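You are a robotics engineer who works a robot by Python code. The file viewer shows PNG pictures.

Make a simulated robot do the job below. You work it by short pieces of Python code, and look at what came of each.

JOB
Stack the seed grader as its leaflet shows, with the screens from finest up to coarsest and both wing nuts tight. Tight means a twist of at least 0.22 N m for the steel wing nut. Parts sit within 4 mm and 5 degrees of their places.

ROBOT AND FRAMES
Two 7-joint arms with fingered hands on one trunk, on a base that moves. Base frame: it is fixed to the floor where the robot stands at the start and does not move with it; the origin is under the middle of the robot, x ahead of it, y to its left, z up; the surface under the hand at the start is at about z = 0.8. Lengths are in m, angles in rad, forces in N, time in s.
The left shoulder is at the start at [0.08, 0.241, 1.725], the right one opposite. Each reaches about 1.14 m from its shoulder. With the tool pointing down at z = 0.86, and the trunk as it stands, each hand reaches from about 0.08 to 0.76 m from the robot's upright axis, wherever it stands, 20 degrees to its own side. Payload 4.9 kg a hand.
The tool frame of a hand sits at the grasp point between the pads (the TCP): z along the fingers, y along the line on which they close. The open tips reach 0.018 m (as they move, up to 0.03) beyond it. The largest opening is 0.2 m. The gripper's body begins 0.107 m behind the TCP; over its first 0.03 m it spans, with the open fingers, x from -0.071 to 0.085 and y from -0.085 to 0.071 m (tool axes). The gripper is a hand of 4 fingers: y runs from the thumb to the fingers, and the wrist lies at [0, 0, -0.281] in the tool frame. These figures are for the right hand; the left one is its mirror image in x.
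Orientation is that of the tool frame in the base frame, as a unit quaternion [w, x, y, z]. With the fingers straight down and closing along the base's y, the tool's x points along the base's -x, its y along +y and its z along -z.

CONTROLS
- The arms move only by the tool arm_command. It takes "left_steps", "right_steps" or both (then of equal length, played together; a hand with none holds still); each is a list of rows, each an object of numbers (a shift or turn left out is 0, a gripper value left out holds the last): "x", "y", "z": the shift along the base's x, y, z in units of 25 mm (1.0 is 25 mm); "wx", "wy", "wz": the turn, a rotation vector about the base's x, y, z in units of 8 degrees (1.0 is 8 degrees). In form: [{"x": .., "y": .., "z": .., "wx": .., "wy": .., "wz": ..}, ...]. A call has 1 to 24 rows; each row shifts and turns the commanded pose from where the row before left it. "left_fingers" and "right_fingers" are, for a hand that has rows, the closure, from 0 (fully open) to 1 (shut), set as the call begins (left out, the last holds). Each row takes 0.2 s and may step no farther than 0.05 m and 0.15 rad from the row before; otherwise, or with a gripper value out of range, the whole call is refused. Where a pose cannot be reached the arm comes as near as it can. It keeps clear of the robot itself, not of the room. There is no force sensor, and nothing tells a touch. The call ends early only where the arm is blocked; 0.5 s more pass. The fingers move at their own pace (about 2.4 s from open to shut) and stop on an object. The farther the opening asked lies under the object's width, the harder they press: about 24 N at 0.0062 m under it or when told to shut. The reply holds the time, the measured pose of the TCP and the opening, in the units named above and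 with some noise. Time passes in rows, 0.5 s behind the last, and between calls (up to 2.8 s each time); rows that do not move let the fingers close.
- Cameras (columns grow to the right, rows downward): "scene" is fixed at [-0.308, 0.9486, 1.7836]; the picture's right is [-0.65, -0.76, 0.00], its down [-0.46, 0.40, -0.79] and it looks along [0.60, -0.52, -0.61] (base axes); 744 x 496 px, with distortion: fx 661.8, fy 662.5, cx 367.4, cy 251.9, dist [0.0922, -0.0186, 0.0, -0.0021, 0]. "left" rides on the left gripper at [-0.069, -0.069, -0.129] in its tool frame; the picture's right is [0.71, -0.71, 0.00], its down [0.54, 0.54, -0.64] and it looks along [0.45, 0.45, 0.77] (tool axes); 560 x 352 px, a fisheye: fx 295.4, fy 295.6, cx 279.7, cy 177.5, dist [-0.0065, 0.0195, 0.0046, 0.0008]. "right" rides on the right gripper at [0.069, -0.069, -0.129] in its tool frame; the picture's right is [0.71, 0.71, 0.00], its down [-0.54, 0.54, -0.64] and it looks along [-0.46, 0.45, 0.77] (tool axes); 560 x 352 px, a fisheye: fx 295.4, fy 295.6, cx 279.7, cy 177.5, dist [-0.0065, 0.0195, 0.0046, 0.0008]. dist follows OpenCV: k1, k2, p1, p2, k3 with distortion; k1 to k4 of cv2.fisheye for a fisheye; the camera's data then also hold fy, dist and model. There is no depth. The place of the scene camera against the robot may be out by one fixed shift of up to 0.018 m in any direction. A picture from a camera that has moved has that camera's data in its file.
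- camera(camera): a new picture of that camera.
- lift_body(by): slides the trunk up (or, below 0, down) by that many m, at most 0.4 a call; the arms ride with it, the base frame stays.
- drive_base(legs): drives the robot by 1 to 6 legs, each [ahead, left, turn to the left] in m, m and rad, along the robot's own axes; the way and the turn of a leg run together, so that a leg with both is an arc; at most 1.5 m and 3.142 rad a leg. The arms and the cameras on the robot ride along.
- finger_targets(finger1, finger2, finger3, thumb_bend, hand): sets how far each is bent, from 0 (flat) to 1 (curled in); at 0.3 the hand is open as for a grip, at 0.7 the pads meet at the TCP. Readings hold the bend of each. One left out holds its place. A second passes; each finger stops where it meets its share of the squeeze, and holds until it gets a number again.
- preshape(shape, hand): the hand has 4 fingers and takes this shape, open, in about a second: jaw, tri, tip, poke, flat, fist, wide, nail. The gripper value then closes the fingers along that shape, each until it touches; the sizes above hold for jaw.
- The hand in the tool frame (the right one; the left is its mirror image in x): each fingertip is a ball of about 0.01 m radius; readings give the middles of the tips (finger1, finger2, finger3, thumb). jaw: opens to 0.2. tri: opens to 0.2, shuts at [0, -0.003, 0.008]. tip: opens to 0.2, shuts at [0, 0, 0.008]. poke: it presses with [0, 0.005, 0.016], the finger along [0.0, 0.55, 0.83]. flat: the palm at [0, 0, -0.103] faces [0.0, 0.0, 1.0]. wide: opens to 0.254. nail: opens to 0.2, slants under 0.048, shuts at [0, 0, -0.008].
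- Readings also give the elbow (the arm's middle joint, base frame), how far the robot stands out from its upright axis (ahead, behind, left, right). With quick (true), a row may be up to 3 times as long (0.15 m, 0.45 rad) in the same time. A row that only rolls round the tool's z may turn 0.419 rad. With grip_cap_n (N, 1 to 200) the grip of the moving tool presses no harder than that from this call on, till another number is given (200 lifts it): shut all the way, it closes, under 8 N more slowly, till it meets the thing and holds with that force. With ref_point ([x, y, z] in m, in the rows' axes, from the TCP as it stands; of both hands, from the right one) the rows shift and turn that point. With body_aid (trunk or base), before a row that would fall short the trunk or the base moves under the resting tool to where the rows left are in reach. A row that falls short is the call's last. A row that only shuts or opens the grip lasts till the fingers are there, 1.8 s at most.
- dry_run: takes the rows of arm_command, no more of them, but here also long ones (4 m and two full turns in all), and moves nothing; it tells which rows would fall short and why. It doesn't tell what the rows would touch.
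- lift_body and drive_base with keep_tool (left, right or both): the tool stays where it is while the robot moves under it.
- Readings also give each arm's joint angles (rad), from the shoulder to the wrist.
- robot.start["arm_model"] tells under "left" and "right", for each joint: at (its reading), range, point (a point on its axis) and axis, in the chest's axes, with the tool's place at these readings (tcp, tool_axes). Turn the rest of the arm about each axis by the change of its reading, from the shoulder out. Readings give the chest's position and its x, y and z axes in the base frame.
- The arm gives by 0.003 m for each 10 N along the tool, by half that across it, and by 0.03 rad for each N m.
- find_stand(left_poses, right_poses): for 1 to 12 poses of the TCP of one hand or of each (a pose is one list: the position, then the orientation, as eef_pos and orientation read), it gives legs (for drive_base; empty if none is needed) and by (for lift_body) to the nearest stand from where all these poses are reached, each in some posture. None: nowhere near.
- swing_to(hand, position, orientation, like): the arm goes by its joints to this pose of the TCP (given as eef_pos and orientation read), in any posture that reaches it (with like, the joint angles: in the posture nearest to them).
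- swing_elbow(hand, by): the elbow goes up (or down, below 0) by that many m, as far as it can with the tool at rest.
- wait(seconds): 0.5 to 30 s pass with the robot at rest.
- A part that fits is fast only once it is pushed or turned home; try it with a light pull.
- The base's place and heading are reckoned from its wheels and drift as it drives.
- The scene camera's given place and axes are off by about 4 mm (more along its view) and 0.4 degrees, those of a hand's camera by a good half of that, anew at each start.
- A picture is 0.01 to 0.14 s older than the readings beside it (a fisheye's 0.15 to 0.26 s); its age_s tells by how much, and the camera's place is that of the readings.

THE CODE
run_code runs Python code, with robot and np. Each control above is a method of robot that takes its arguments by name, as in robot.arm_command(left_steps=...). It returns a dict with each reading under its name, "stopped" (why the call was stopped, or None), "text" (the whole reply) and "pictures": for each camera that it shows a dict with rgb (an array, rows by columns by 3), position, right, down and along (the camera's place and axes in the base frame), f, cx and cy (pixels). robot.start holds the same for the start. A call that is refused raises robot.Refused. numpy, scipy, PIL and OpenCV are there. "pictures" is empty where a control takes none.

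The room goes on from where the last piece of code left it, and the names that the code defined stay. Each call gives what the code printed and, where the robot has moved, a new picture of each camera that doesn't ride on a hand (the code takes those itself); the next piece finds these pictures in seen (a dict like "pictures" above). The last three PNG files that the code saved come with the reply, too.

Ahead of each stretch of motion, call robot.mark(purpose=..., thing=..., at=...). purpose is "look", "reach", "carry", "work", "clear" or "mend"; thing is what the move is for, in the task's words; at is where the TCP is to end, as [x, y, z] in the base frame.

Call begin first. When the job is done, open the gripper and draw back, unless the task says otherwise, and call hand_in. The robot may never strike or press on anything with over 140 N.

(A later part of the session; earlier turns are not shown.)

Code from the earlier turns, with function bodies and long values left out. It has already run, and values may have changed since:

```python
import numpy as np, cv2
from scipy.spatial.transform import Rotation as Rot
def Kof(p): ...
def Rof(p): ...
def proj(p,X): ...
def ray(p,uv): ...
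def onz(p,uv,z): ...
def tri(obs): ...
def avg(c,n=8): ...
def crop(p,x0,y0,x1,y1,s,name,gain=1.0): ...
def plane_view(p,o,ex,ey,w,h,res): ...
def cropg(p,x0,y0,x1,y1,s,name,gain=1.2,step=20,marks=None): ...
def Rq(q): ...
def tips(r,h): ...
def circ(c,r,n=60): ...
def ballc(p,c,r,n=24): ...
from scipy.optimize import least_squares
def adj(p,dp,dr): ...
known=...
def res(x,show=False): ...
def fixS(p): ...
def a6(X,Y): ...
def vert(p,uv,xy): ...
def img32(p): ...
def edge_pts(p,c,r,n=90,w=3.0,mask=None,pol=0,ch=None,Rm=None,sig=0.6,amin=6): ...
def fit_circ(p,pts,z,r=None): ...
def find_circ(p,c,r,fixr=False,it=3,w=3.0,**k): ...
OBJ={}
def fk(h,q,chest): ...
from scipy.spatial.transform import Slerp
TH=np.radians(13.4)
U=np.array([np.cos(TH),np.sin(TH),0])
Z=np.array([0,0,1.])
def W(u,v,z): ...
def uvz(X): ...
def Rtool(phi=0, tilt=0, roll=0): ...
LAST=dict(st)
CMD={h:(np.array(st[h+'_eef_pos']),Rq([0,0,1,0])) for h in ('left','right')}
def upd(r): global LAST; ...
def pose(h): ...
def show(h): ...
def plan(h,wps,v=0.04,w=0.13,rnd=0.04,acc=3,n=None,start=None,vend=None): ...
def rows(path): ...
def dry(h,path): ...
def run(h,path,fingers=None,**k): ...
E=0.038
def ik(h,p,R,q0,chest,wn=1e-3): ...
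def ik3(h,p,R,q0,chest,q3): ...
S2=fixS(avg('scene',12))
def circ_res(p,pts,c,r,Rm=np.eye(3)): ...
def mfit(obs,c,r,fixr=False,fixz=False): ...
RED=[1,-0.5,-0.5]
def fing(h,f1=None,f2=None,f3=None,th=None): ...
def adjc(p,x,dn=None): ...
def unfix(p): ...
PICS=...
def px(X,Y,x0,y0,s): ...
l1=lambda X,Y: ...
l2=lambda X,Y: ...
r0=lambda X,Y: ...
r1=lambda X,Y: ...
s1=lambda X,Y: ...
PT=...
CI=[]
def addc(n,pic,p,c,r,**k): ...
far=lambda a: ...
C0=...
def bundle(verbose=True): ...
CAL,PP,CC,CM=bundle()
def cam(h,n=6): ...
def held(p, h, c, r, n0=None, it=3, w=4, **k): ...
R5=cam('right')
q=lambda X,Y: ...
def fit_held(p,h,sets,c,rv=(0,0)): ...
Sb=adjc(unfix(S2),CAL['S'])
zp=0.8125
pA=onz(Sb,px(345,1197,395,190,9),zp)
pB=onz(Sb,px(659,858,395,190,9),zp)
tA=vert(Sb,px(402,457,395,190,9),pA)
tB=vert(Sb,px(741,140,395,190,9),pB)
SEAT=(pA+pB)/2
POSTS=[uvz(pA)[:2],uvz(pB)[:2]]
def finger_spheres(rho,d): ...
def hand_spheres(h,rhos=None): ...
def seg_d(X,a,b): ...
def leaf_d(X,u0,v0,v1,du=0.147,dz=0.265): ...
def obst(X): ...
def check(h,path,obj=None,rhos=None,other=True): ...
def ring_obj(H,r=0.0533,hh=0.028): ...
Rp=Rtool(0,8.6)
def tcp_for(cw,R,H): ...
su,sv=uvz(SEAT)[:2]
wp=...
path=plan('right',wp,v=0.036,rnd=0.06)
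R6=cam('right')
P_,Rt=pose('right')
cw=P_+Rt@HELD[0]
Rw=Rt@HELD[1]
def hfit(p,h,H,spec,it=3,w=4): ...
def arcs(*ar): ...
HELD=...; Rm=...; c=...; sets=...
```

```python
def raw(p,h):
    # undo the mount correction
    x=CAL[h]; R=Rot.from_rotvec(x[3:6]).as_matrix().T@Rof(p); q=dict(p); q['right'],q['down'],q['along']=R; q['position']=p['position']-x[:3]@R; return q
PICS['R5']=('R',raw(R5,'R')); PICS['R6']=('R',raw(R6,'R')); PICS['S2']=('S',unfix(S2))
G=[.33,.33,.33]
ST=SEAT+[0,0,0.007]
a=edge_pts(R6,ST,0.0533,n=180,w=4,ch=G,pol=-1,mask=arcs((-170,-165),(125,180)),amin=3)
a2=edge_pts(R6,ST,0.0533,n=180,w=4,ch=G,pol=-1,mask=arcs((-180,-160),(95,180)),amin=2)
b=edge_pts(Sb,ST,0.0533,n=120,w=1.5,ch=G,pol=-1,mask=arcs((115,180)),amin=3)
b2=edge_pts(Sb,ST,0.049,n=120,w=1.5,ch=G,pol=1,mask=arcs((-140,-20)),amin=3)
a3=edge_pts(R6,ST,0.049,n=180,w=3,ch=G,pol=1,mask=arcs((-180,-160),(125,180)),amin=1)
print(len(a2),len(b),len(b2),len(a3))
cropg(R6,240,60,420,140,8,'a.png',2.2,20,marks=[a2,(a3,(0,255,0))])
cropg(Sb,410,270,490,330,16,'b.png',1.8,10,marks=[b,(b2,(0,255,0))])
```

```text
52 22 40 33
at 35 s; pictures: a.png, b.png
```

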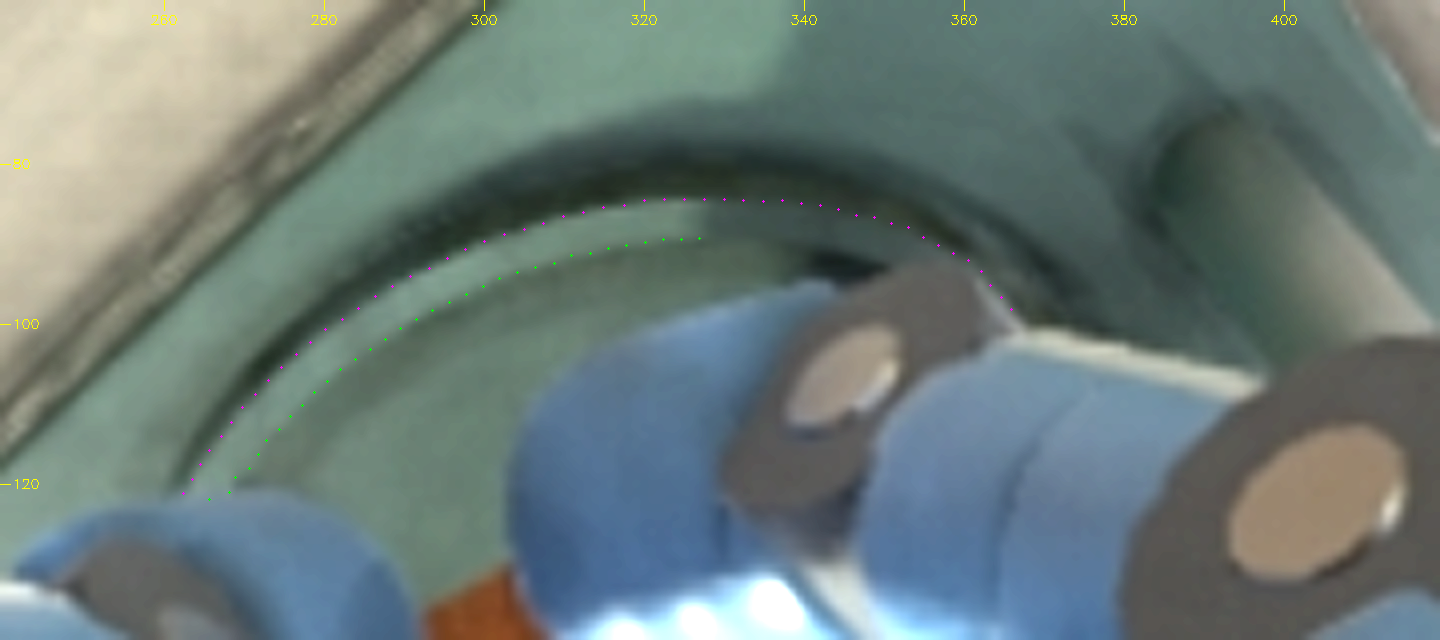

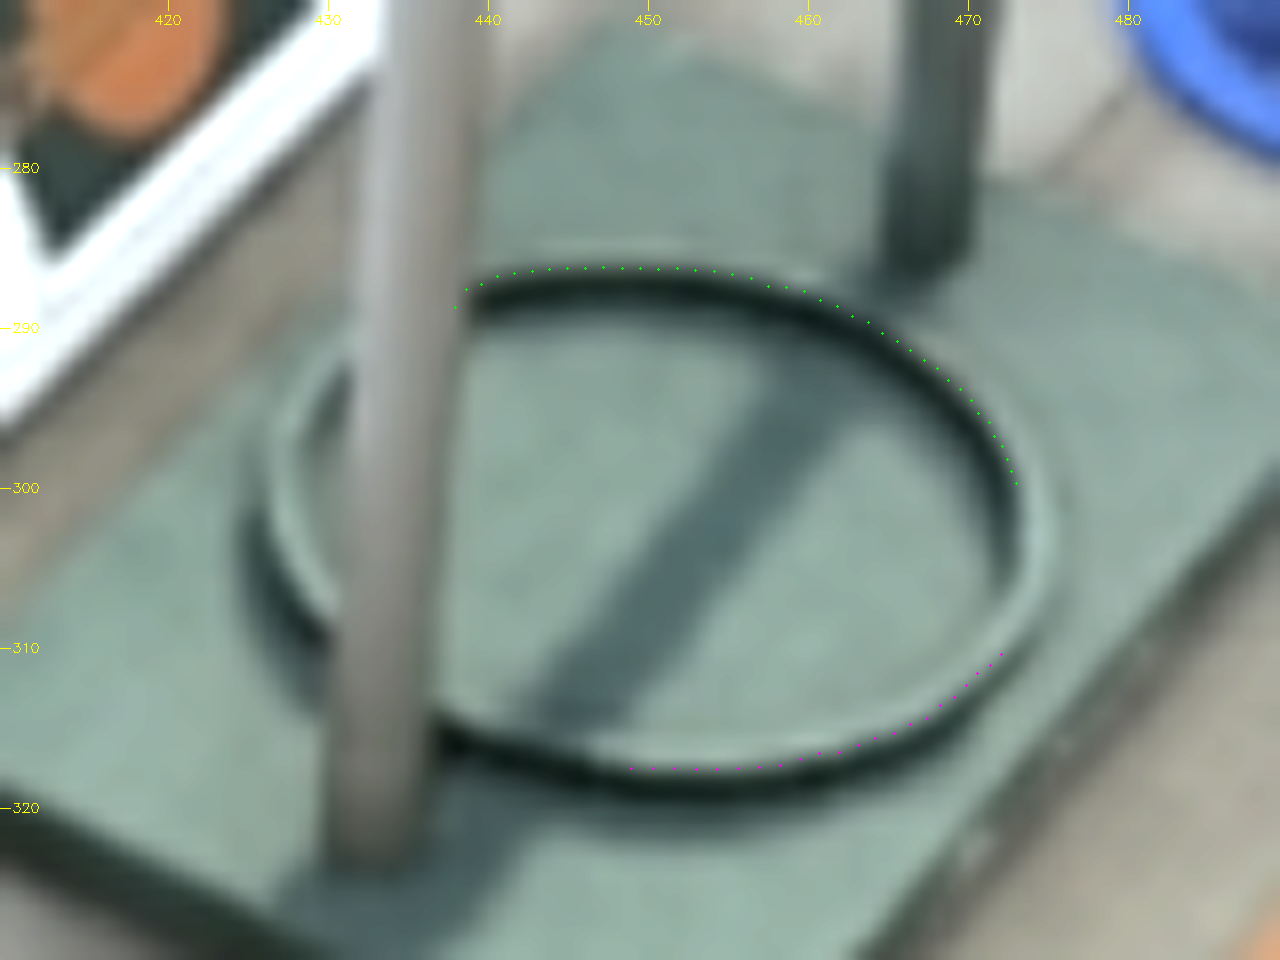

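```python
CI+=[('seat_o','R6',a2[::1]),('seat_o','S2',b),('seat_i','R6',a3),('seat_i','S2',b2)]
C0['seat_o']=np.r_[ST,.0533]; C0['seat_i']=np.r_[ST,.049]
PT+=[('barh','R6',px(170,445,100,0,3.5)),('bc','R6',px(1190,398,100,0,3.5)),('nut2','R5',px(671,189,100,0,3.5))]
c,r,e,pts=find_circ(R6,W(0.3917,0.219,0.812),0.053,w=5,ch=RED,pol=-1,fixr=True); print(uvz(c),len(pts)); CI.append(('lid','R6',pts)); C0['lid']=np.r_[c,.053]
c,r,e,pts=find_circ(Sb,W(0.3917,0.219,0.812),0.053,w=2,ch=RED,pol=-1); print(uvz(c),r,len(pts)); CI.append(('lid','S2',pts[::2]))
c,r,e,pts=find_circ(CM['L0'],W(0.3917,0.219,0.812),0.053,w=2,ch=RED,pol=-1); print(uvz(c),r,len(pts)); CI.append(('lid','L0',pts[::2]))
import inspect
EXTRA=[]
def bundle(verbose=True):
    pn=sorted({x[0] for x in PT}); cn=sorted({x[0] for x in CI}); hp=[k for k,v in PICS.items() if v[0]!='S']
    def cams(x):
        cal={'S':x[0:6],'L':x[6:12],'R':x[12:18]}; o={}
        for k,(t,p) in PICS.items(): o[k]=adjc(p,cal[t],None if t=='S' else x[18+6*hp.index(k):24+6*hp.index(k)])
        return o
    x0=np.zeros(18+6*len(hp)); x0[:18]=np.r_[CAL['S'],CAL['L'],CAL['R']]; cm=cams(x0); n0=len(x0)
    x0=np.r_[x0,np.concatenate([tri([(cm[k],uv) for m,k,uv in PT if m==n])[0] for n in pn]),np.concatenate([C0[n] for n in cn])]; n1=n0+3*len(pn)
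    def f(x,vb=False):
        cm=cams(x); o=[x[:3]/.012,x[3:6]/.006,x[6:9]/.002,x[9:12]/.004,x[12:15]/.002,x[15:18]/.004,(x[18:n0].reshape(-1,6)/[.0009,.0009,.0009,.0015,.0015,.0015]).ravel()]
        o.append([(x[6]-0)/.0003,(x[12]+.003)/.0003,x[10]/.002,x[16]/.002,(x[7]-x[13]-0.0016)/0.0005])
        for n,k,uv in PT:
            i=n0+3*pn.index(n); e=proj(cm[k],x[i:i+3])[0]-uv; o.append(e/.5)
            if vb and np.abs(e).max()>0.8: print('  big',n,k,e.round(1))
        for n,k,pts in CI:
            i=n1+4*cn.index(n); e=circ_res(cm[k],pts,x[i:i+3],x[i+3]); o.append(e/1.0)
            if vb and np.median(np.abs(e))>0.2: print('  circ',n,k,np.median(np.abs(e)).round(2),e.mean().round(2))
        for X,uv in known: o.append((proj(cm['S0'],X)[0]-uv)/1.2)
        C={n:x[n1+4*i:n1+4*i+4] for i,n in enumerate(cn)}; Pd={n:x[n0+3*i:n0+3*i+3] for i,n in enumerate(pn)}
        for g in EXTRA: o.append(np.atleast_1d(g(C,Pd)))
        return np.concatenate(o)
    so=least_squares(f,x0,x_scale=.005,loss='soft_l1',max_nfev=25); x=so.x; f(x,verbose)
    return {'S':x[0:6],'L':x[6:12],'R':x[12:18]},{n:x[n0+3*i:n0+3*i+3] for i,n in enumerate(pn)},{n:x[n1+4*i:n1+4*i+4] for i,n in enumerate(cn)},cams(x)
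EXTRA+=[lambda C,P:(C['pan0'][2:]-C['pan1'][2:])/.0002,lambda C,P:(C['seat_o'][:3]-C['seat_i'][:3])/.0001]
CAL2,PP,CC,CM=bundle()
for k,v in CAL2.items(): print(k,v.round(4))
for k in ['barh','bc','nut2']: print(k,uvz(PP[k]).round(4))
for k,v in CC.items(): print(k,uvz(v[:3]).round(4),v[3].round(4))
print('R6 pose shift',uvz(CM['R6']['position']-R6['position']).round(4))
for rr in (0.0527,0.0531,0.0535):
    c,Rm,sets,H_=hfit(CM['R6'],'right',HELD,[(rr,0,dict(ch=RED,pol=-1,mask=arcs((-125,-45),(-12,28)))),(rr-0.0042,0,dict(ch=[0,1,0],pol=1,mask=arcs((-140,-60),(135,170))))],w=3)
```

```text
[0.39230279 0.2191575  0.812     ] 21
[0.39116158 0.22031371 0.812     ] 0.053277322082942495 90
[0.39097135 0.22034876 0.812     ] 0.0531333852151831 90
  big seam R0 [ 0.2 -1.2]
  big bc S0 [-0.1 -0.9]
S [-0.0127 -0.0042  0.017  -0.0038  0.0055  0.0028]
L [ 0.      0.0008  0.0019  0.0015 -0.0031 -0.0013]
R [-0.0029 -0.0009 -0.0002  0.0002 -0.002   0.    ]
barh [ 0.3134 -0.0612  0.8121]
bc [0.4875 0.1145 0.815 ]
nut2 [ 0.6623 -0.3543  0.7955]
lid [0.3913 0.2199 0.8116] 0.0532
pan0 [ 0.7707 -0.3823  0.8259] 0.0537
pan1 [ 0.8152 -0.4078  0.8259] 0.0537
redc [0.7862 0.4436 0.8043] 0.0476
seat_i [0.4271 0.0203 0.8193] 0.0485
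seat_o [0.4271 0.0203 0.8193] 0.0526
whi [0.4169 0.4241 0.8044] 0.0476
yel [0.5649 0.4345 0.8042] 0.0474
R6 pose shift [-0.0003  0.0005 -0.0001]
centre [0.4278 0.0198 0.8845] in tool [-0.0001  0.0544  0.0082] normal lean deg (u,v) [ 0.44 -0.88] res 0.1 [47, 41]
centre [0.429  0.0193 0.8836] in tool [-0.0006  0.0553  0.0093] normal lean deg (u,v) [ 0.48 -0.86] res 0.1 [47, 41]
centre [0.4299 0.019  0.8829] in tool [-0.0008  0.0562  0.0101] normal lean deg (u,v) [ 0.58 -0.84] res 0.1 [47, 41]
at 35 s; pictures: none, as the robot has not moved
```

```python
CAL=CAL2; SEAT=CC['seat_o'][:3].copy()
c,Rm,sets,HELD=hfit(adjc(PICS['R6'][1],CAL['R']),'right',HELD,[(0.0528,0,dict(ch=RED,pol=-1,mask=arcs((-125,-45),(-12,28)))),(0.0486,0,dict(ch=[0,1,0],pol=1,mask=arcs((-140,-60),(135,170))))],w=3)
p0=CMD['right'][0]
run('right',plan('right',[(p0+W(-0.0008,0.0005,-0.025),None),(p0+W(-0.0008,0.0005,-0.041),None)],v=0.01,acc=3))
R7=cam('right')
c,Rm,sets,H_=hfit(R7,'right',HELD,[(0.0528,0,dict(ch=RED,pol=-1,mask=arcs((-125,-45),(-12,28)))),(0.0486,0,dict(ch=[0,1,0],pol=1,mask=arcs((-140,-60),(135,170))))],w=4)
cropg(R7,200,60,440,280,6,'a.png',1.8,20,marks=[(proj(R7,c+(circ([0,0,0],0.0528))@Rm.T),(0,255,0)),(proj(R7,circ(SEAT,0.0526)),(255,255,0))])
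```

```text
centre [0.4282 0.0193 0.8844] in tool [-0.0005  0.0547  0.0084] normal lean deg (u,v) [ 0.43 -0.88] res 0.1 [47, 41]
right t 37.4 uvz [0.3706 0.0212 0.8423] err mm [-1.3  2.1  2.5] rot err deg [-0.01  0.1  -0.04] w 0.0128
  bend [0.63, 0.69, 0.65, 0.69] tips [[0.0261, 0.0015, 0.0077], [-0.0012, 0.0117, 0.0085], [-0.0241, -0.0011, 0.0069], [-0.0001, -0.0088, 0.0071]]
  q [-0.187, -0.141, -0.689, 1.838, -0.18, -1.604, 0.616] elbow [0.043, -0.2195, 1.0985] chest z 1.5444
centre [0.4256 0.0196 0.8437] in tool [-0.0016  0.0546  0.0067] normal lean deg (u,v) [-0.03 -0.31] res 0.1 [53, 45]
at 37 s; pictures: scene, a.png
```

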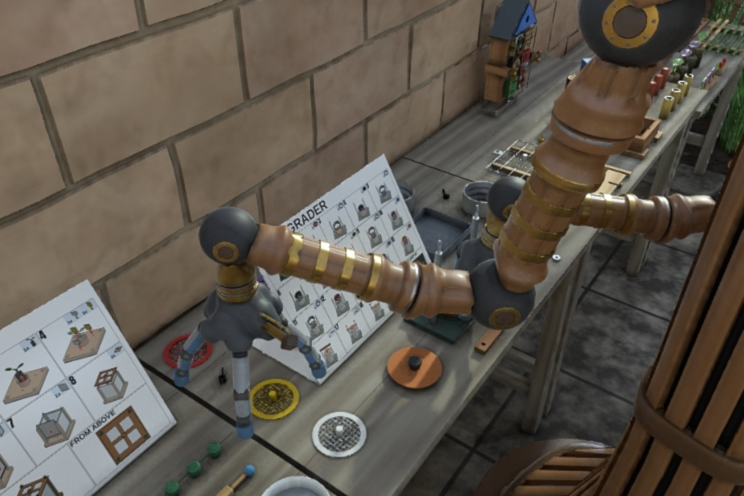

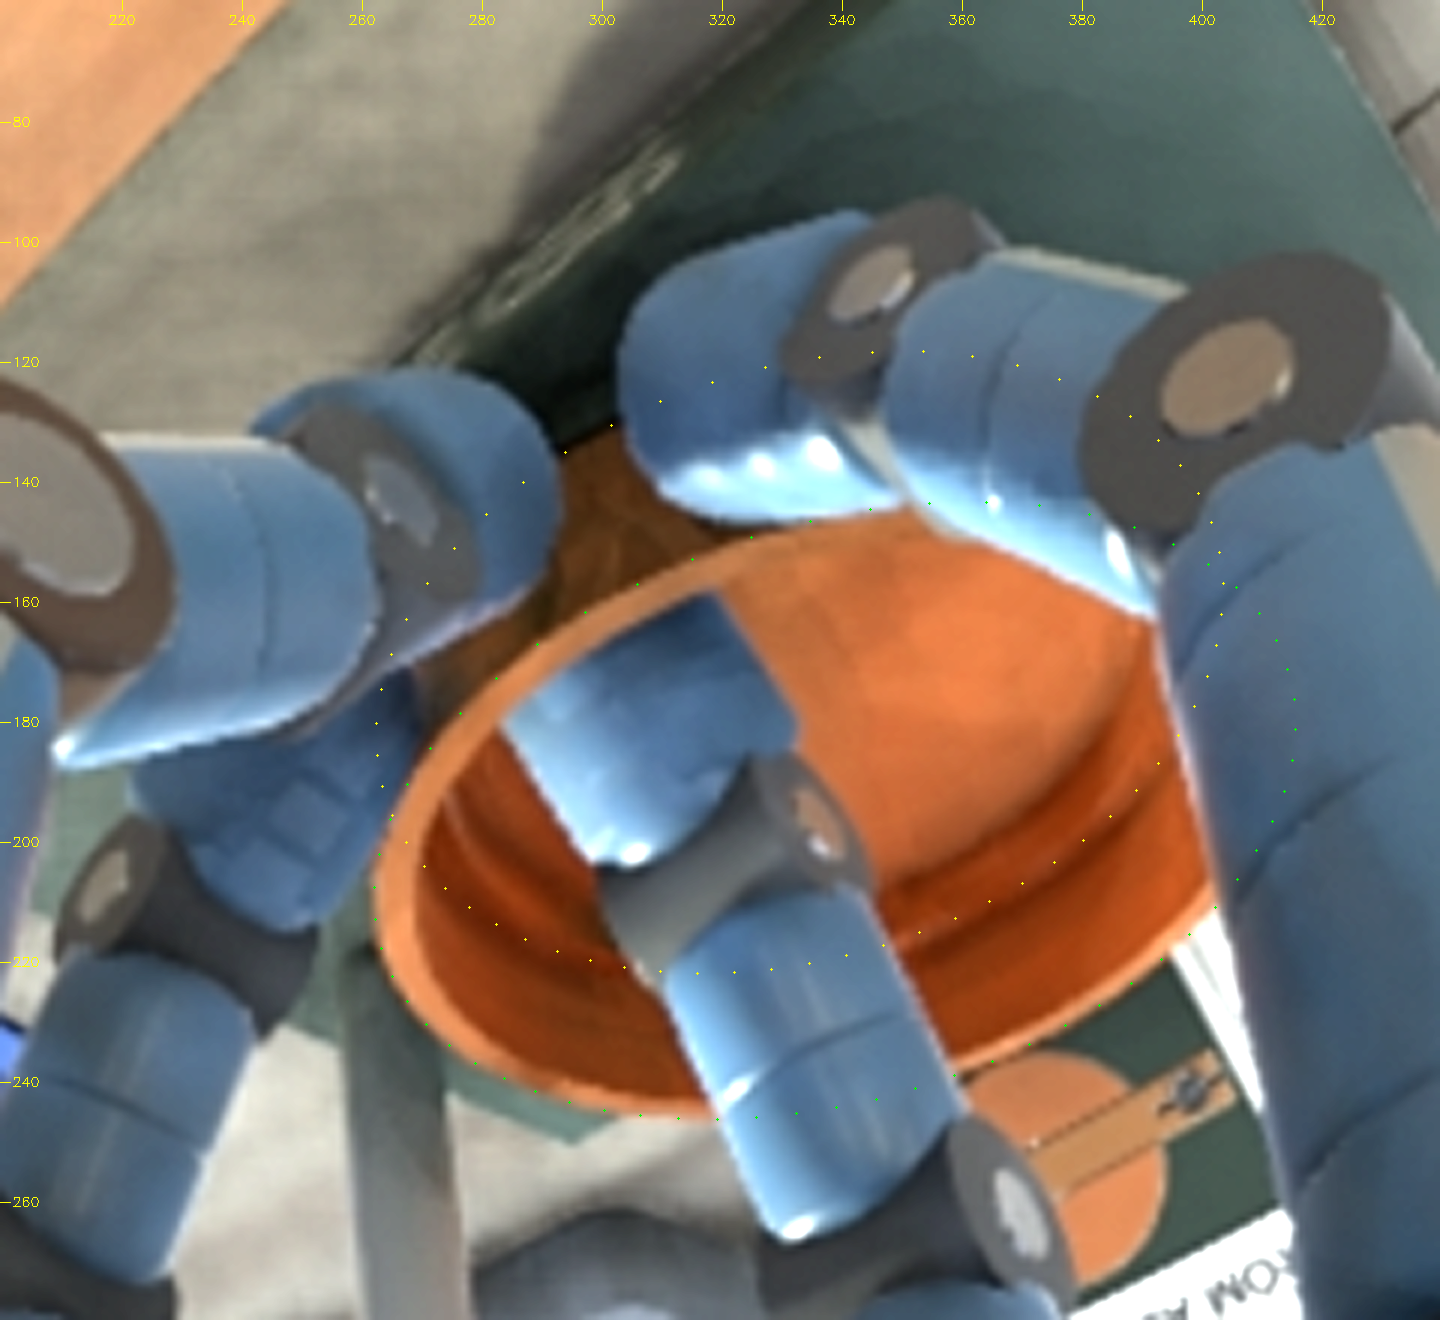

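```python
PSPEC=[(0.0528,0,dict(ch=RED,pol=-1,mask=arcs((-125,-45),(-12,28)))),(0.0486,0,dict(ch=[0,1,0],pol=1,mask=arcs((-140,-60),(135,170))))]
robot.mark(purpose='work',thing='pan',at=list(CMD['right'][0]-[0,0,0.002]))
run('right',plan('right',[(CMD['right'][0]+W(0.0005,0,-0.002),None)],n=1))
R7=cam('right')
c,Rm,sets,H_=hfit(R7,'right',H_,PSPEC,w=4)
cropg(R7,200,60,440,280,6,'a.png',1.8,20,marks=[(proj(R7,c+(circ([0,0,0],0.0528))@Rm.T),(0,255,0)),(proj(R7,circ(SEAT,0.0526)),(255,255,0))])
```

```text
right t 38.0 uvz [0.3724 0.02   0.8418] err mm [0. 1. 4.] rot err deg [-0.01  0.1  -0.04] w 0.0128
  bend [0.63, 0.69, 0.65, 0.69] tips [[0.0261, 0.0015, 0.0077], [-0.0012, 0.0117, 0.0085], [-0.0241, -0.0014, 0.0057], [-0.0001, -0.0088, 0.0071]]
  q [-0.187, -0.138, -0.689, 1.834, -0.178, -1.602, 0.616] elbow [0.0452, -0.2182, 1.0978] chest z 1.5445
centre [0.4267 0.0207 0.8441] in tool [0.0007 0.0541 0.0058] normal lean deg (u,v) [ 0.3  -0.01] res 0.11 [54, 45]
at 38 s; pictures: scene, a.png
```

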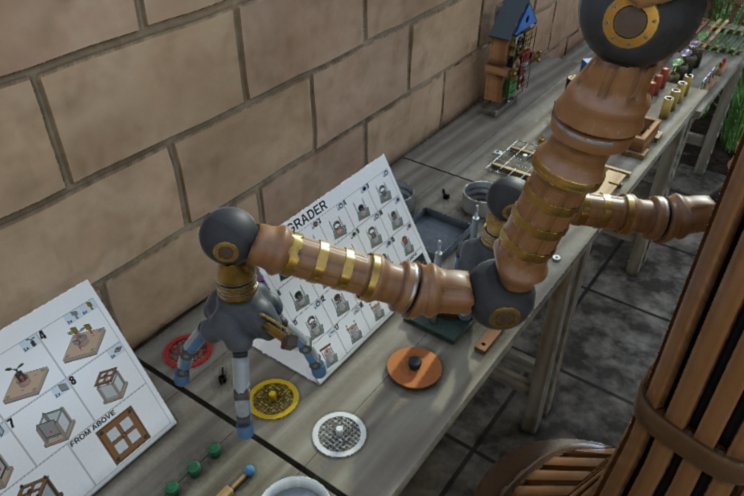

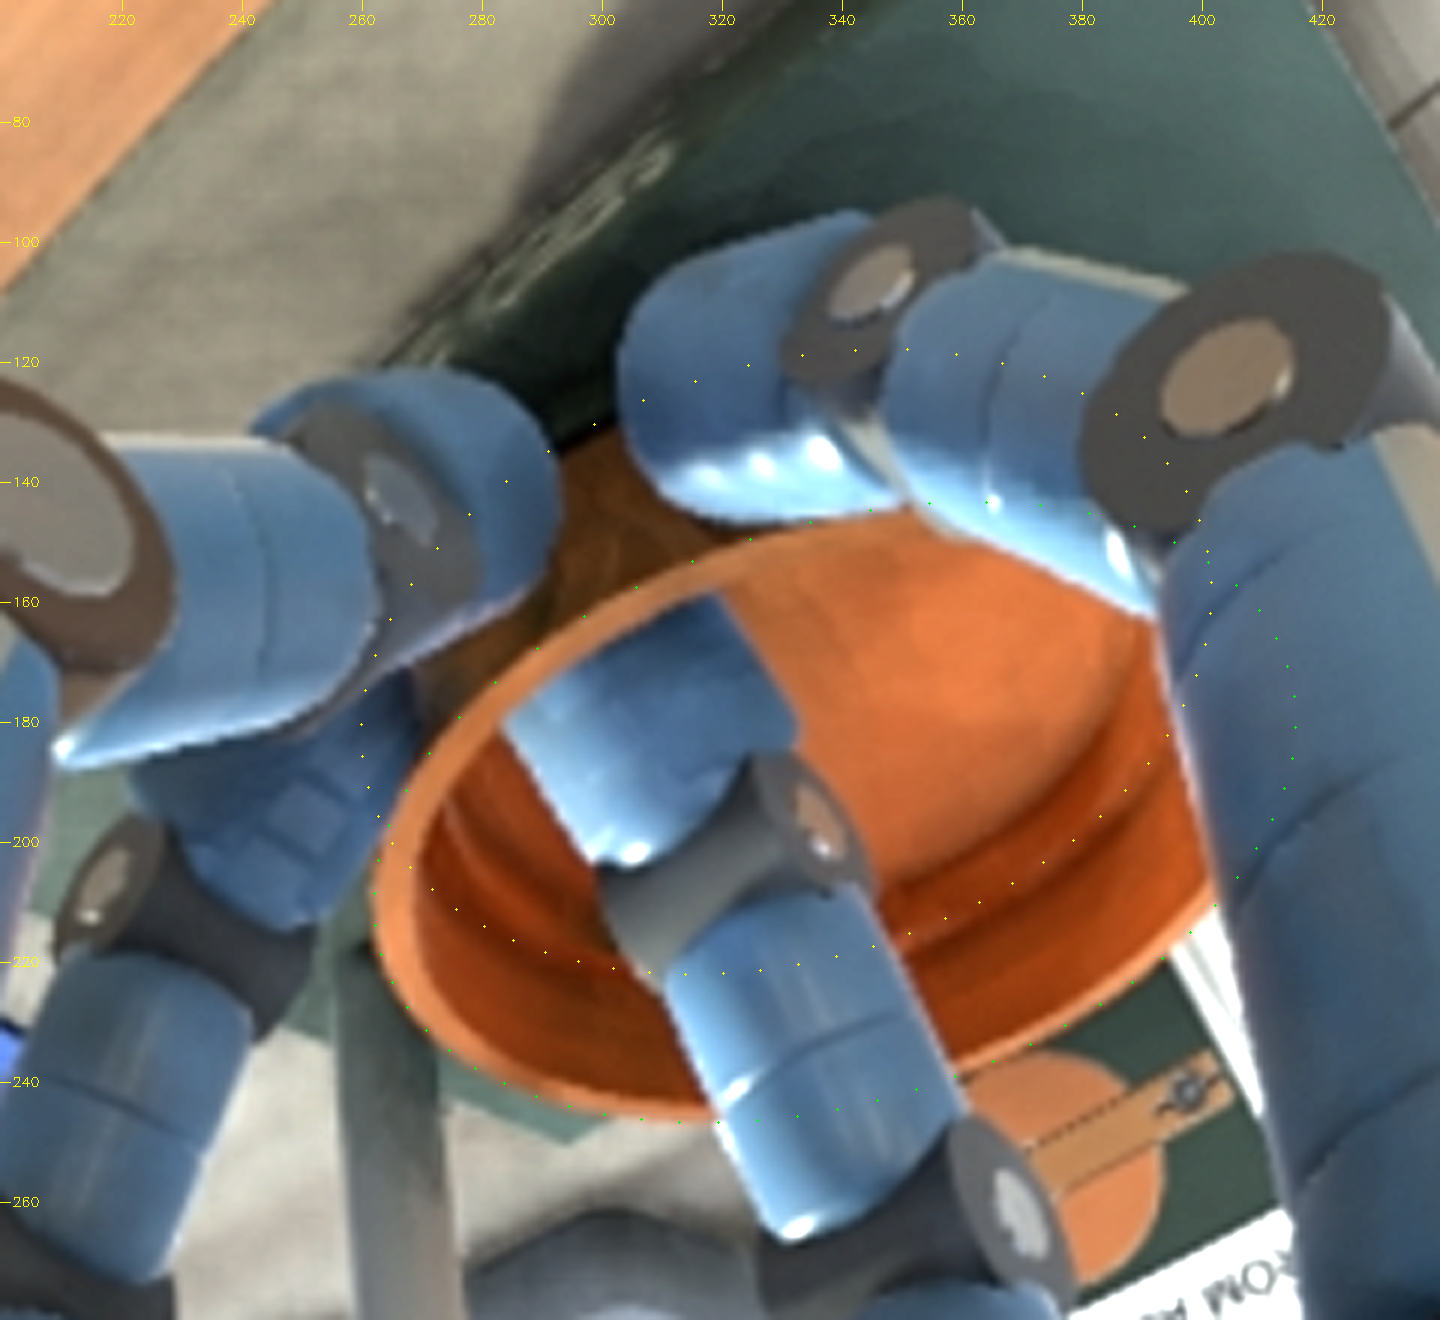

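```python
POSTS=[np.array([0.4268,0.0948]),np.array([0.4275,-0.0542])]
robot.mark(purpose='clear',thing='pan',at=list(W(0.33,0.01,0.905)))
fing('right',0.50,0.60,0.50,0.60)
path=plan('right',[(W(0.370,0.02,0.885),Rtool(0,7)),(W(0.325,0.008,0.915),Rtool(0,4))],v=0.025,rnd=0.03)
check('right',path,rhos=[0.06,0.035,0.06,0.035])
run('right',path)
R8=cam('right')
c,r,e,pts=find_circ(R8,SEAT+[0,0,0.0245],0.0528,w=4,ch=RED,pol=-1); print(uvz(c),r,e,len(pts))
cropg(R8,200,40,470,290,5.5,'a.png',1.5,20,marks=[pts,(proj(R8,circ(SEAT,0.0526)),(255,255,0))])
```

```text
bend [0.53, 0.61, 0.53, 0.6] tips [[0.0521, 0.0005, 0.0085], [-0.0007, 0.0312, 0.0077], [-0.0514, 0.0001, 0.0087], [0.0003, -0.0348, 0.009]] w 0.0472 fingers
clear: {'hand-postA': (27, 2), 'hand-postB': (27, 1), 'hand-table': (15, 1)} rows 7 q4 min 1.84 q6 -1.85..-1.61 q7 0.58..0.60
right t 41.2 uvz [0.3245 0.0097 0.9152] err mm [-0.5  1.7  0.2] rot err deg [-0.04  0.17  0.01] w 0.054
  bend [0.5, 0.6, 0.5, 0.6] tips [[0.0604, 0.0005, 0.0073], [0.0009, 0.0346, 0.0074], [-0.0591, 0.0, 0.008], [0.0003, -0.0348, 0.009]]
  q [-0.195, -0.182, -0.688, 2.051, -0.164, -1.848, 0.588] elbow [0.0265, -0.2241, 1.0986] chest z 1.5444
[0.42742608 0.02004876 0.84382682] 0.05251299633568411 0.0001848050387581665 72
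at 41 s; pictures: scene, a.png
```

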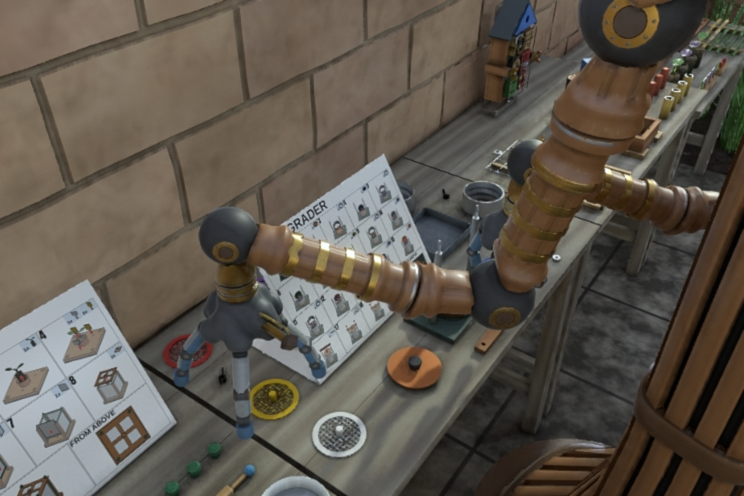

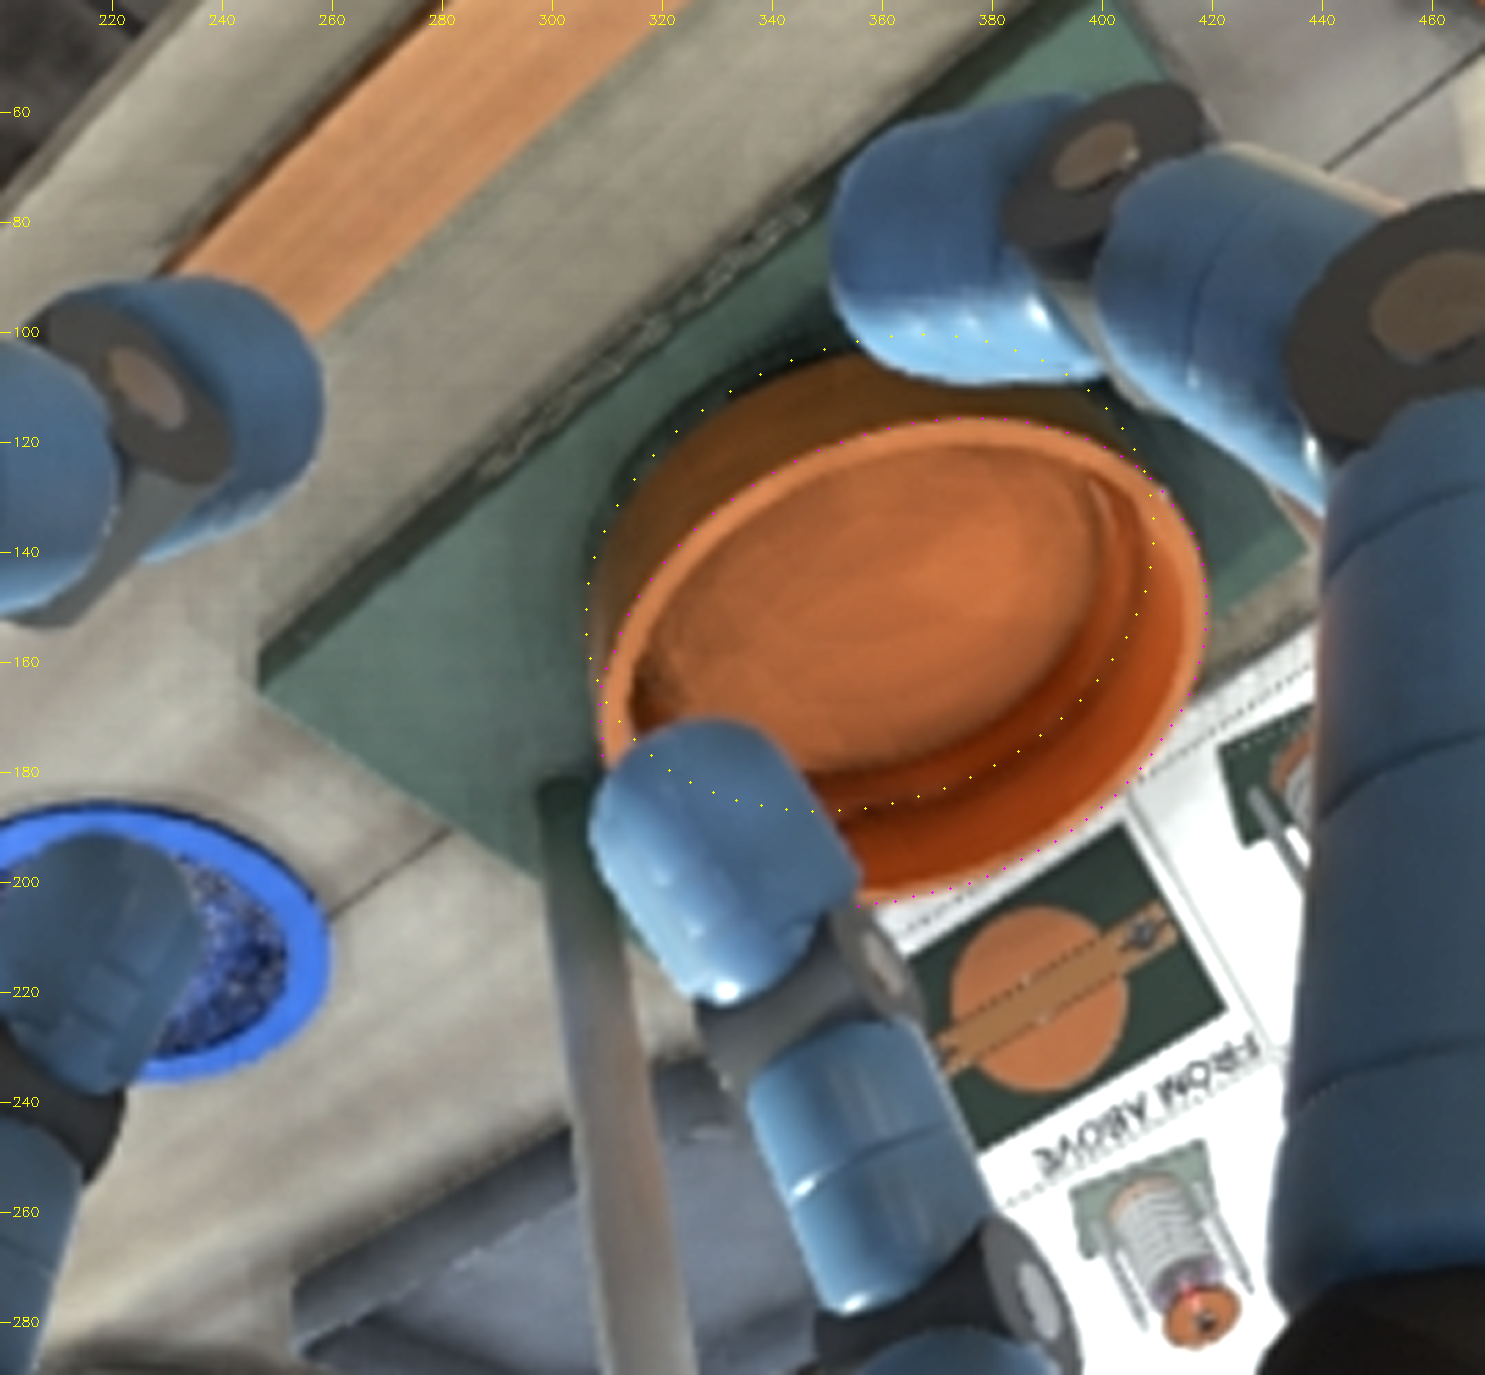

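```python
RS=[W(0.750,-0.234,0.848),W(0.558,-0.367,0.848),W(0.402,-0.346,0.848)]
robot.mark(purpose='reach',thing='ring',at=list(RS[0]-E*U))
path=plan('right',[(W(0.30,-0.08,0.92),Rtool(0,3)),(W(0.35,-0.21,0.925),Rtool(0,2)),(W(0.712,-0.234,0.905),Rtool())],v=0.042,rnd=0.07)
check('right',path)
run('right',path)
R9=cam('right')
c,r,e,pts=find_circ(R9,RS[0],0.053,w=5,ch=G,pol=-1); print(uvz(c),r,e,len(pts))
cropg(R9,100,0,520,320,3.5,'a.png',1.4,40,marks=[pts])
```

```text
clear: {'hand-postB': (31, 3)} rows 17 q4 min 1.11 q6 -1.91..-1.64 q7 -0.07..0.56
right t 45.0 uvz [ 0.711  -0.2341  0.9041] err mm [-1.  -0.1 -0.9] rot err deg [-0. -0. -0.] w 0.054
  bend [0.5, 0.6, 0.5, 0.6] tips [[0.0604, 0.0005, 0.0073], [0.0009, 0.0346, 0.0074], [-0.0591, 0.0, 0.008], [0.0003, -0.0348, 0.009]]
  q [-0.122, 0.56, -0.239, 1.127, 0.126, -1.672, 0.105] elbow [0.3469, -0.1981, 1.1867] chest z 1.544
[ 0.7515162  -0.23482582  0.848     ] 0.05393204578985927 9.200785523934621e-05 38
at 45 s; pictures: scene, a.png
```

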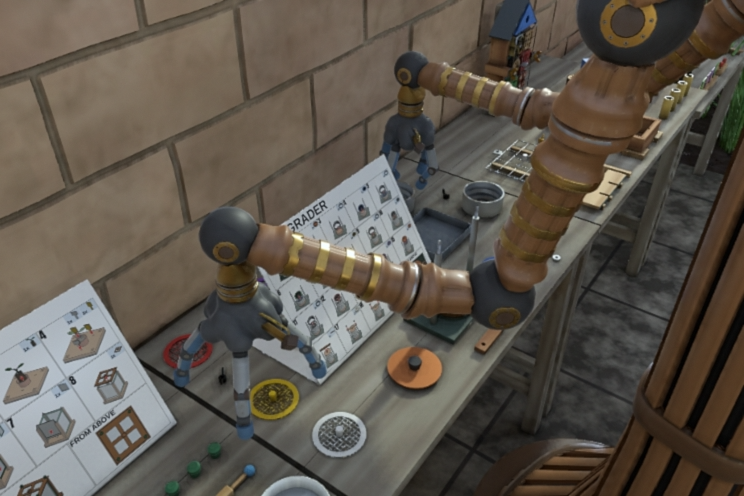

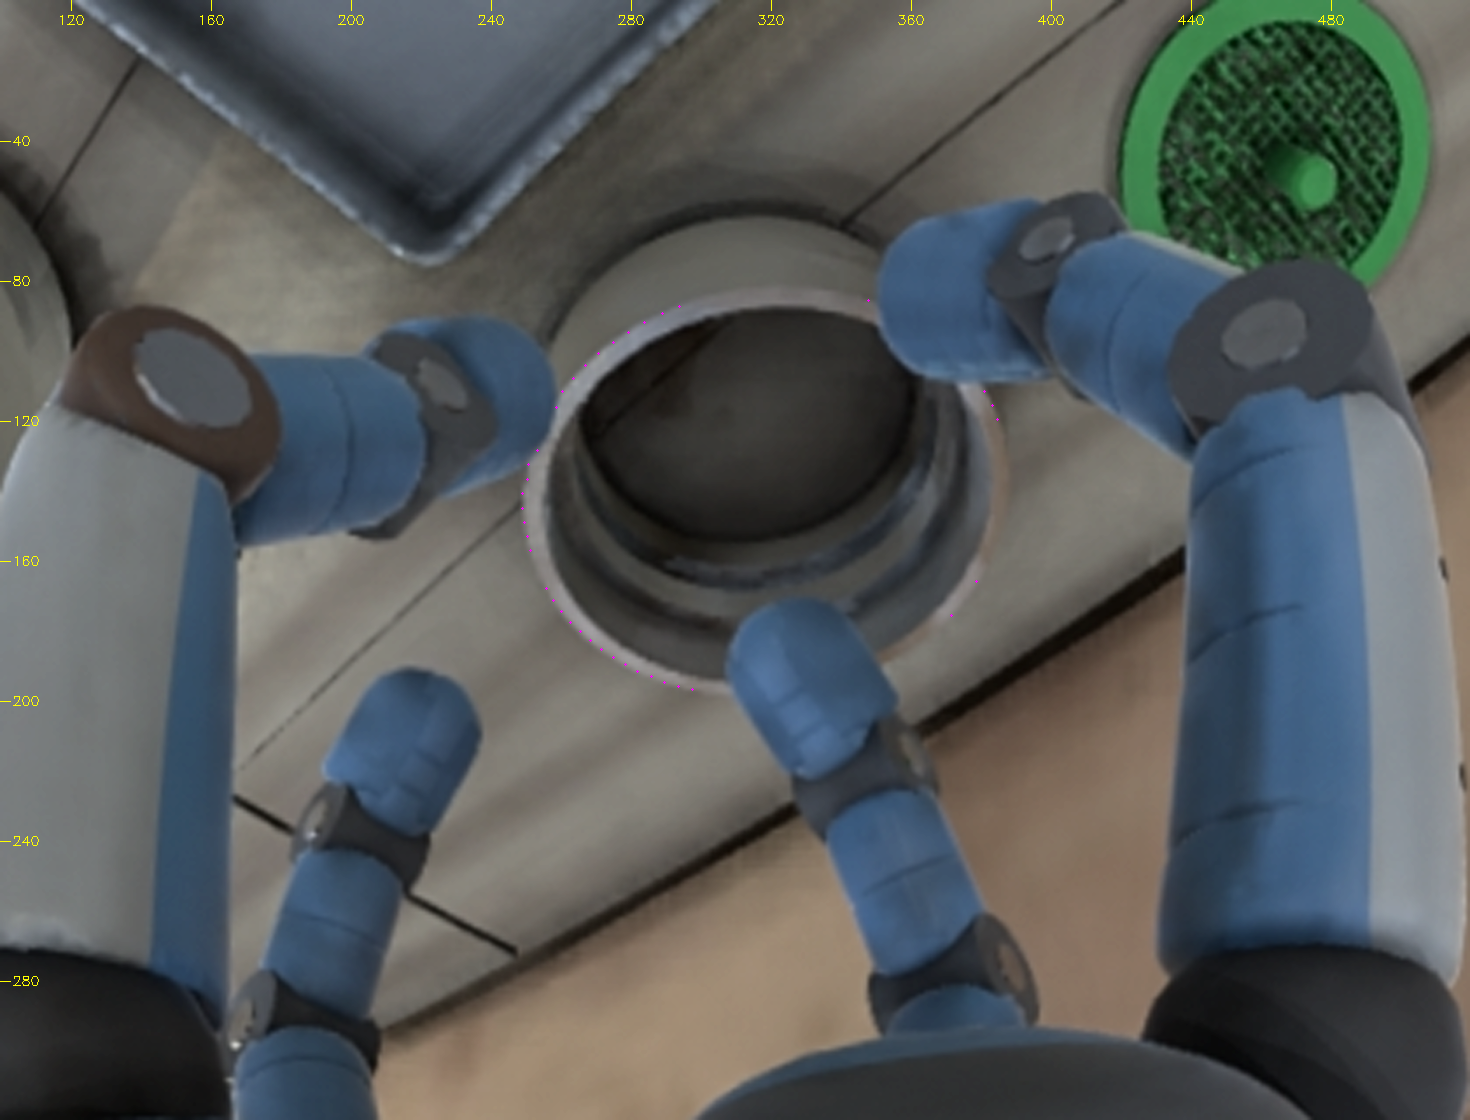

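```python
GRN=[-.5,1,-.5]
g=onz(R9,(465,40),0.804); cg,rg,e,pts=find_circ(R9,g,0.0475,w=6,ch=GRN,pol=-1,fixr=False); print('green',uvz(cg),rg,e,len(pts))
kt=vert(R9,px(1315,183,100,0,3.5),cg); print('knob top',uvz(kt)); print('knob dia',np.linalg.norm(onz(R9,px(1293,183,100,0,3.5),kt[2])-onz(R9,px(1337,183,100,0,3.5),kt[2])))
OBJ['green']=cg
c,r,e=mfit([(R9,edge_pts(R9,W(0.750,-0.2338,0.851),0.053,w=2,ch=G,pol=-1,n=180,amin=3))],W(0.750,-0.2338,0.851),0.0531,fixr=True); print(uvz(c),e)
RS[0]=c
fing('right',0.49,0.28,0.49,0.60)
run('right',plan('right',[(np.r_[(c-E*U)[:2],0.880],Rtool())],n=4))
R10=cam('right')
c,r,e=mfit([(R10,edge_pts(R10,c,0.053,w=4,ch=G,pol=-1,n=180,amin=3))],c,0.0531,fixr=True); print(uvz(c),e)
print('tip radii',np.linalg.norm((tips(LAST,'right')-c)[:,:2],axis=1))
cropg(R10,100,0,520,320,3.5,'a.png',1.4,40,marks=[proj(R10,circ(c,0.053))])
```

```text
green [ 0.78723066 -0.0839351   0.804     ] 0.047515261385154606 0.00010040017237946883 46
knob top [ 0.78703756 -0.08359725  0.81782653]
knob dia 0.013346994222409541
[ 0.74977982 -0.23380515  0.85084594] 0.11581210117064539
bend [0.49, 0.41, 0.49, 0.6] tips [[0.0624, 0.0008, 0.0071], [0.0, 0.0804, 0.0115], [-0.062, 0.0006, 0.008], [0.0003, -0.0348, 0.009]] w 0.0561 fingers
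right t 47.5 uvz [ 0.7104 -0.2327  0.8798] err mm [-1.4  1.1 -0.2] rot err deg [ 0.07 -0.09 -0.  ] w 0.0561
  bend [0.49, 0.3, 0.49, 0.6] tips [[0.0624, 0.0008, 0.0071], [-0.0001, 0.1104, 0.0071], [-0.062, 0.0006, 0.008], [0.0003, -0.0348, 0.009]]
  q [-0.129, 0.56, -0.239, 1.065, 0.126, -1.609, 0.103] elbow [0.3475, -0.1971, 1.186] chest z 1.544
[ 0.74848238 -0.23171544  0.84900602] 0.10080494275464896
tip radii [0.07185892 0.0723555  0.07324758 0.07285186]
at 48 s; pictures: scene, a.png
```

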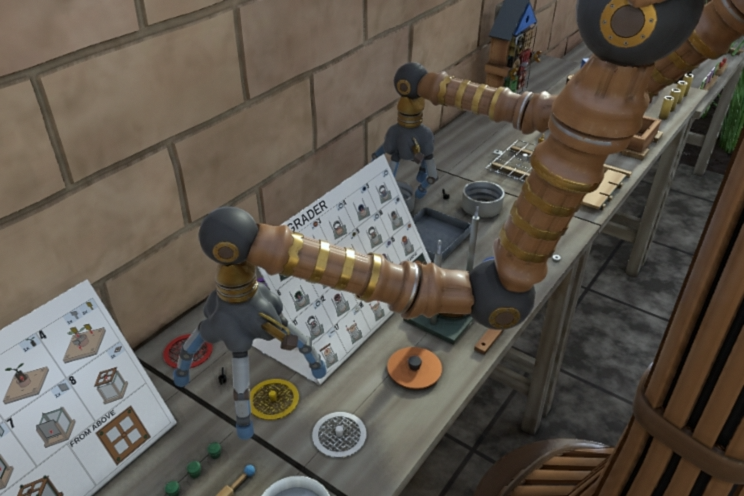

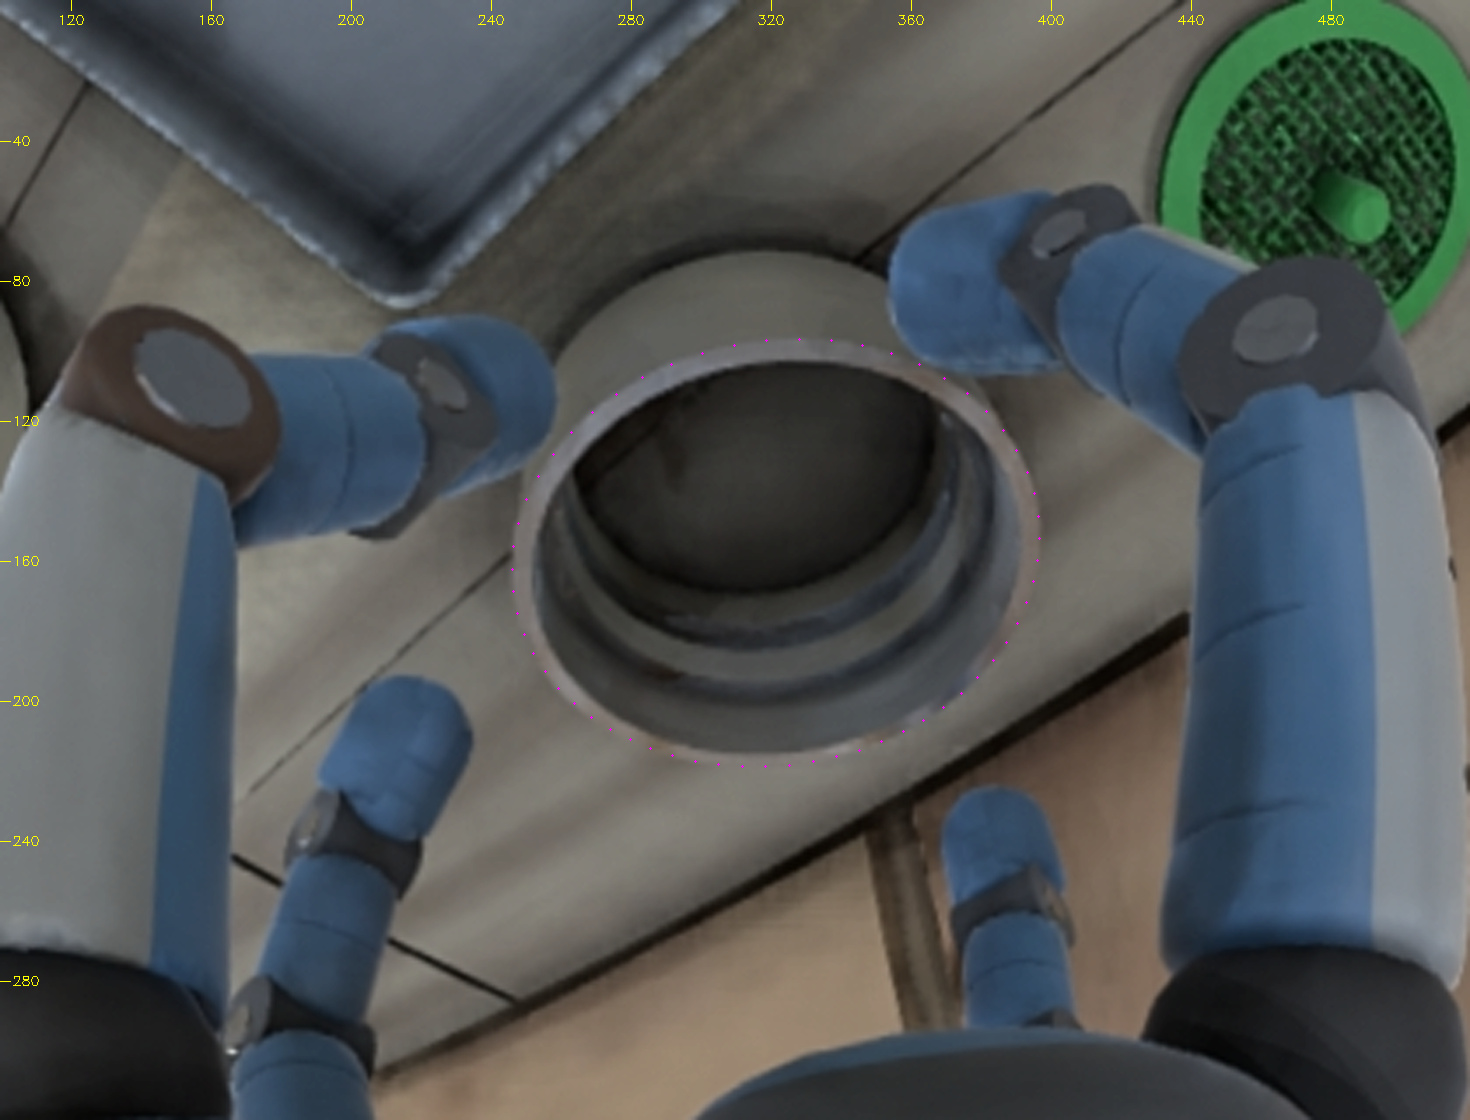

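```python
run('right',plan('right',[(CMD['right'][0]*[1,1,0]+[0,0,0.849],None)],v=0.015))
fing('right',0.552,0.357,0.552,0.655)
R11=cam('right')
P_,Rt=pose('right')
RSPEC=[(0.0530,0,dict(ch=G,pol=-1,amin=3,mask=arcs((-125,-15),(15,75)))),(0.0487,0,dict(ch=G,pol=1,amin=3))]
c,Rm,sets,HELD=hfit(R11,'right',(np.array([0,0.038,-0.001]),Rt.T),RSPEC,w=5)
cropg(R11,200,60,460,280,5.5,'a.png',1.5,20,marks=[(proj(R11,c+(circ([0,0,0],rr))@Rm.T),(0,255,0)) for rr in (0.053,0.0487)]+[s[0] for s in sets])
```

```text
right t 49.1 uvz [ 0.7098 -0.2327  0.8489] err mm [-2.   1.1 -0.1] rot err deg [ 0.07 -0.09 -0.  ] w 0.0561
  bend [0.49, 0.28, 0.49, 0.6] tips [[0.0624, 0.0008, 0.0071], [-0.0001, 0.113, 0.0061], [-0.062, 0.0006, 0.008], [0.0003, -0.0348, 0.009]]
  q [-0.138, 0.569, -0.237, 0.977, 0.127, -1.529, 0.101] elbow [0.35, -0.1936, 1.1893] chest z 1.544
bend [0.55, 0.34, 0.55, 0.65] tips [[0.0478, -0.0005, 0.0082], [0.0001, 0.0993, 0.007], [-0.0483, -0.0007, 0.008], [-0.0004, -0.0216, 0.0094]] w 0.0374 fingers
centre [ 0.7512 -0.2333  0.8529] in tool [-0.0005  0.0414 -0.0039] normal lean deg (u,v) [ 0.19 -0.08] res 0.1 [19, 154]
at 50 s; pictures: scene, a.png
```

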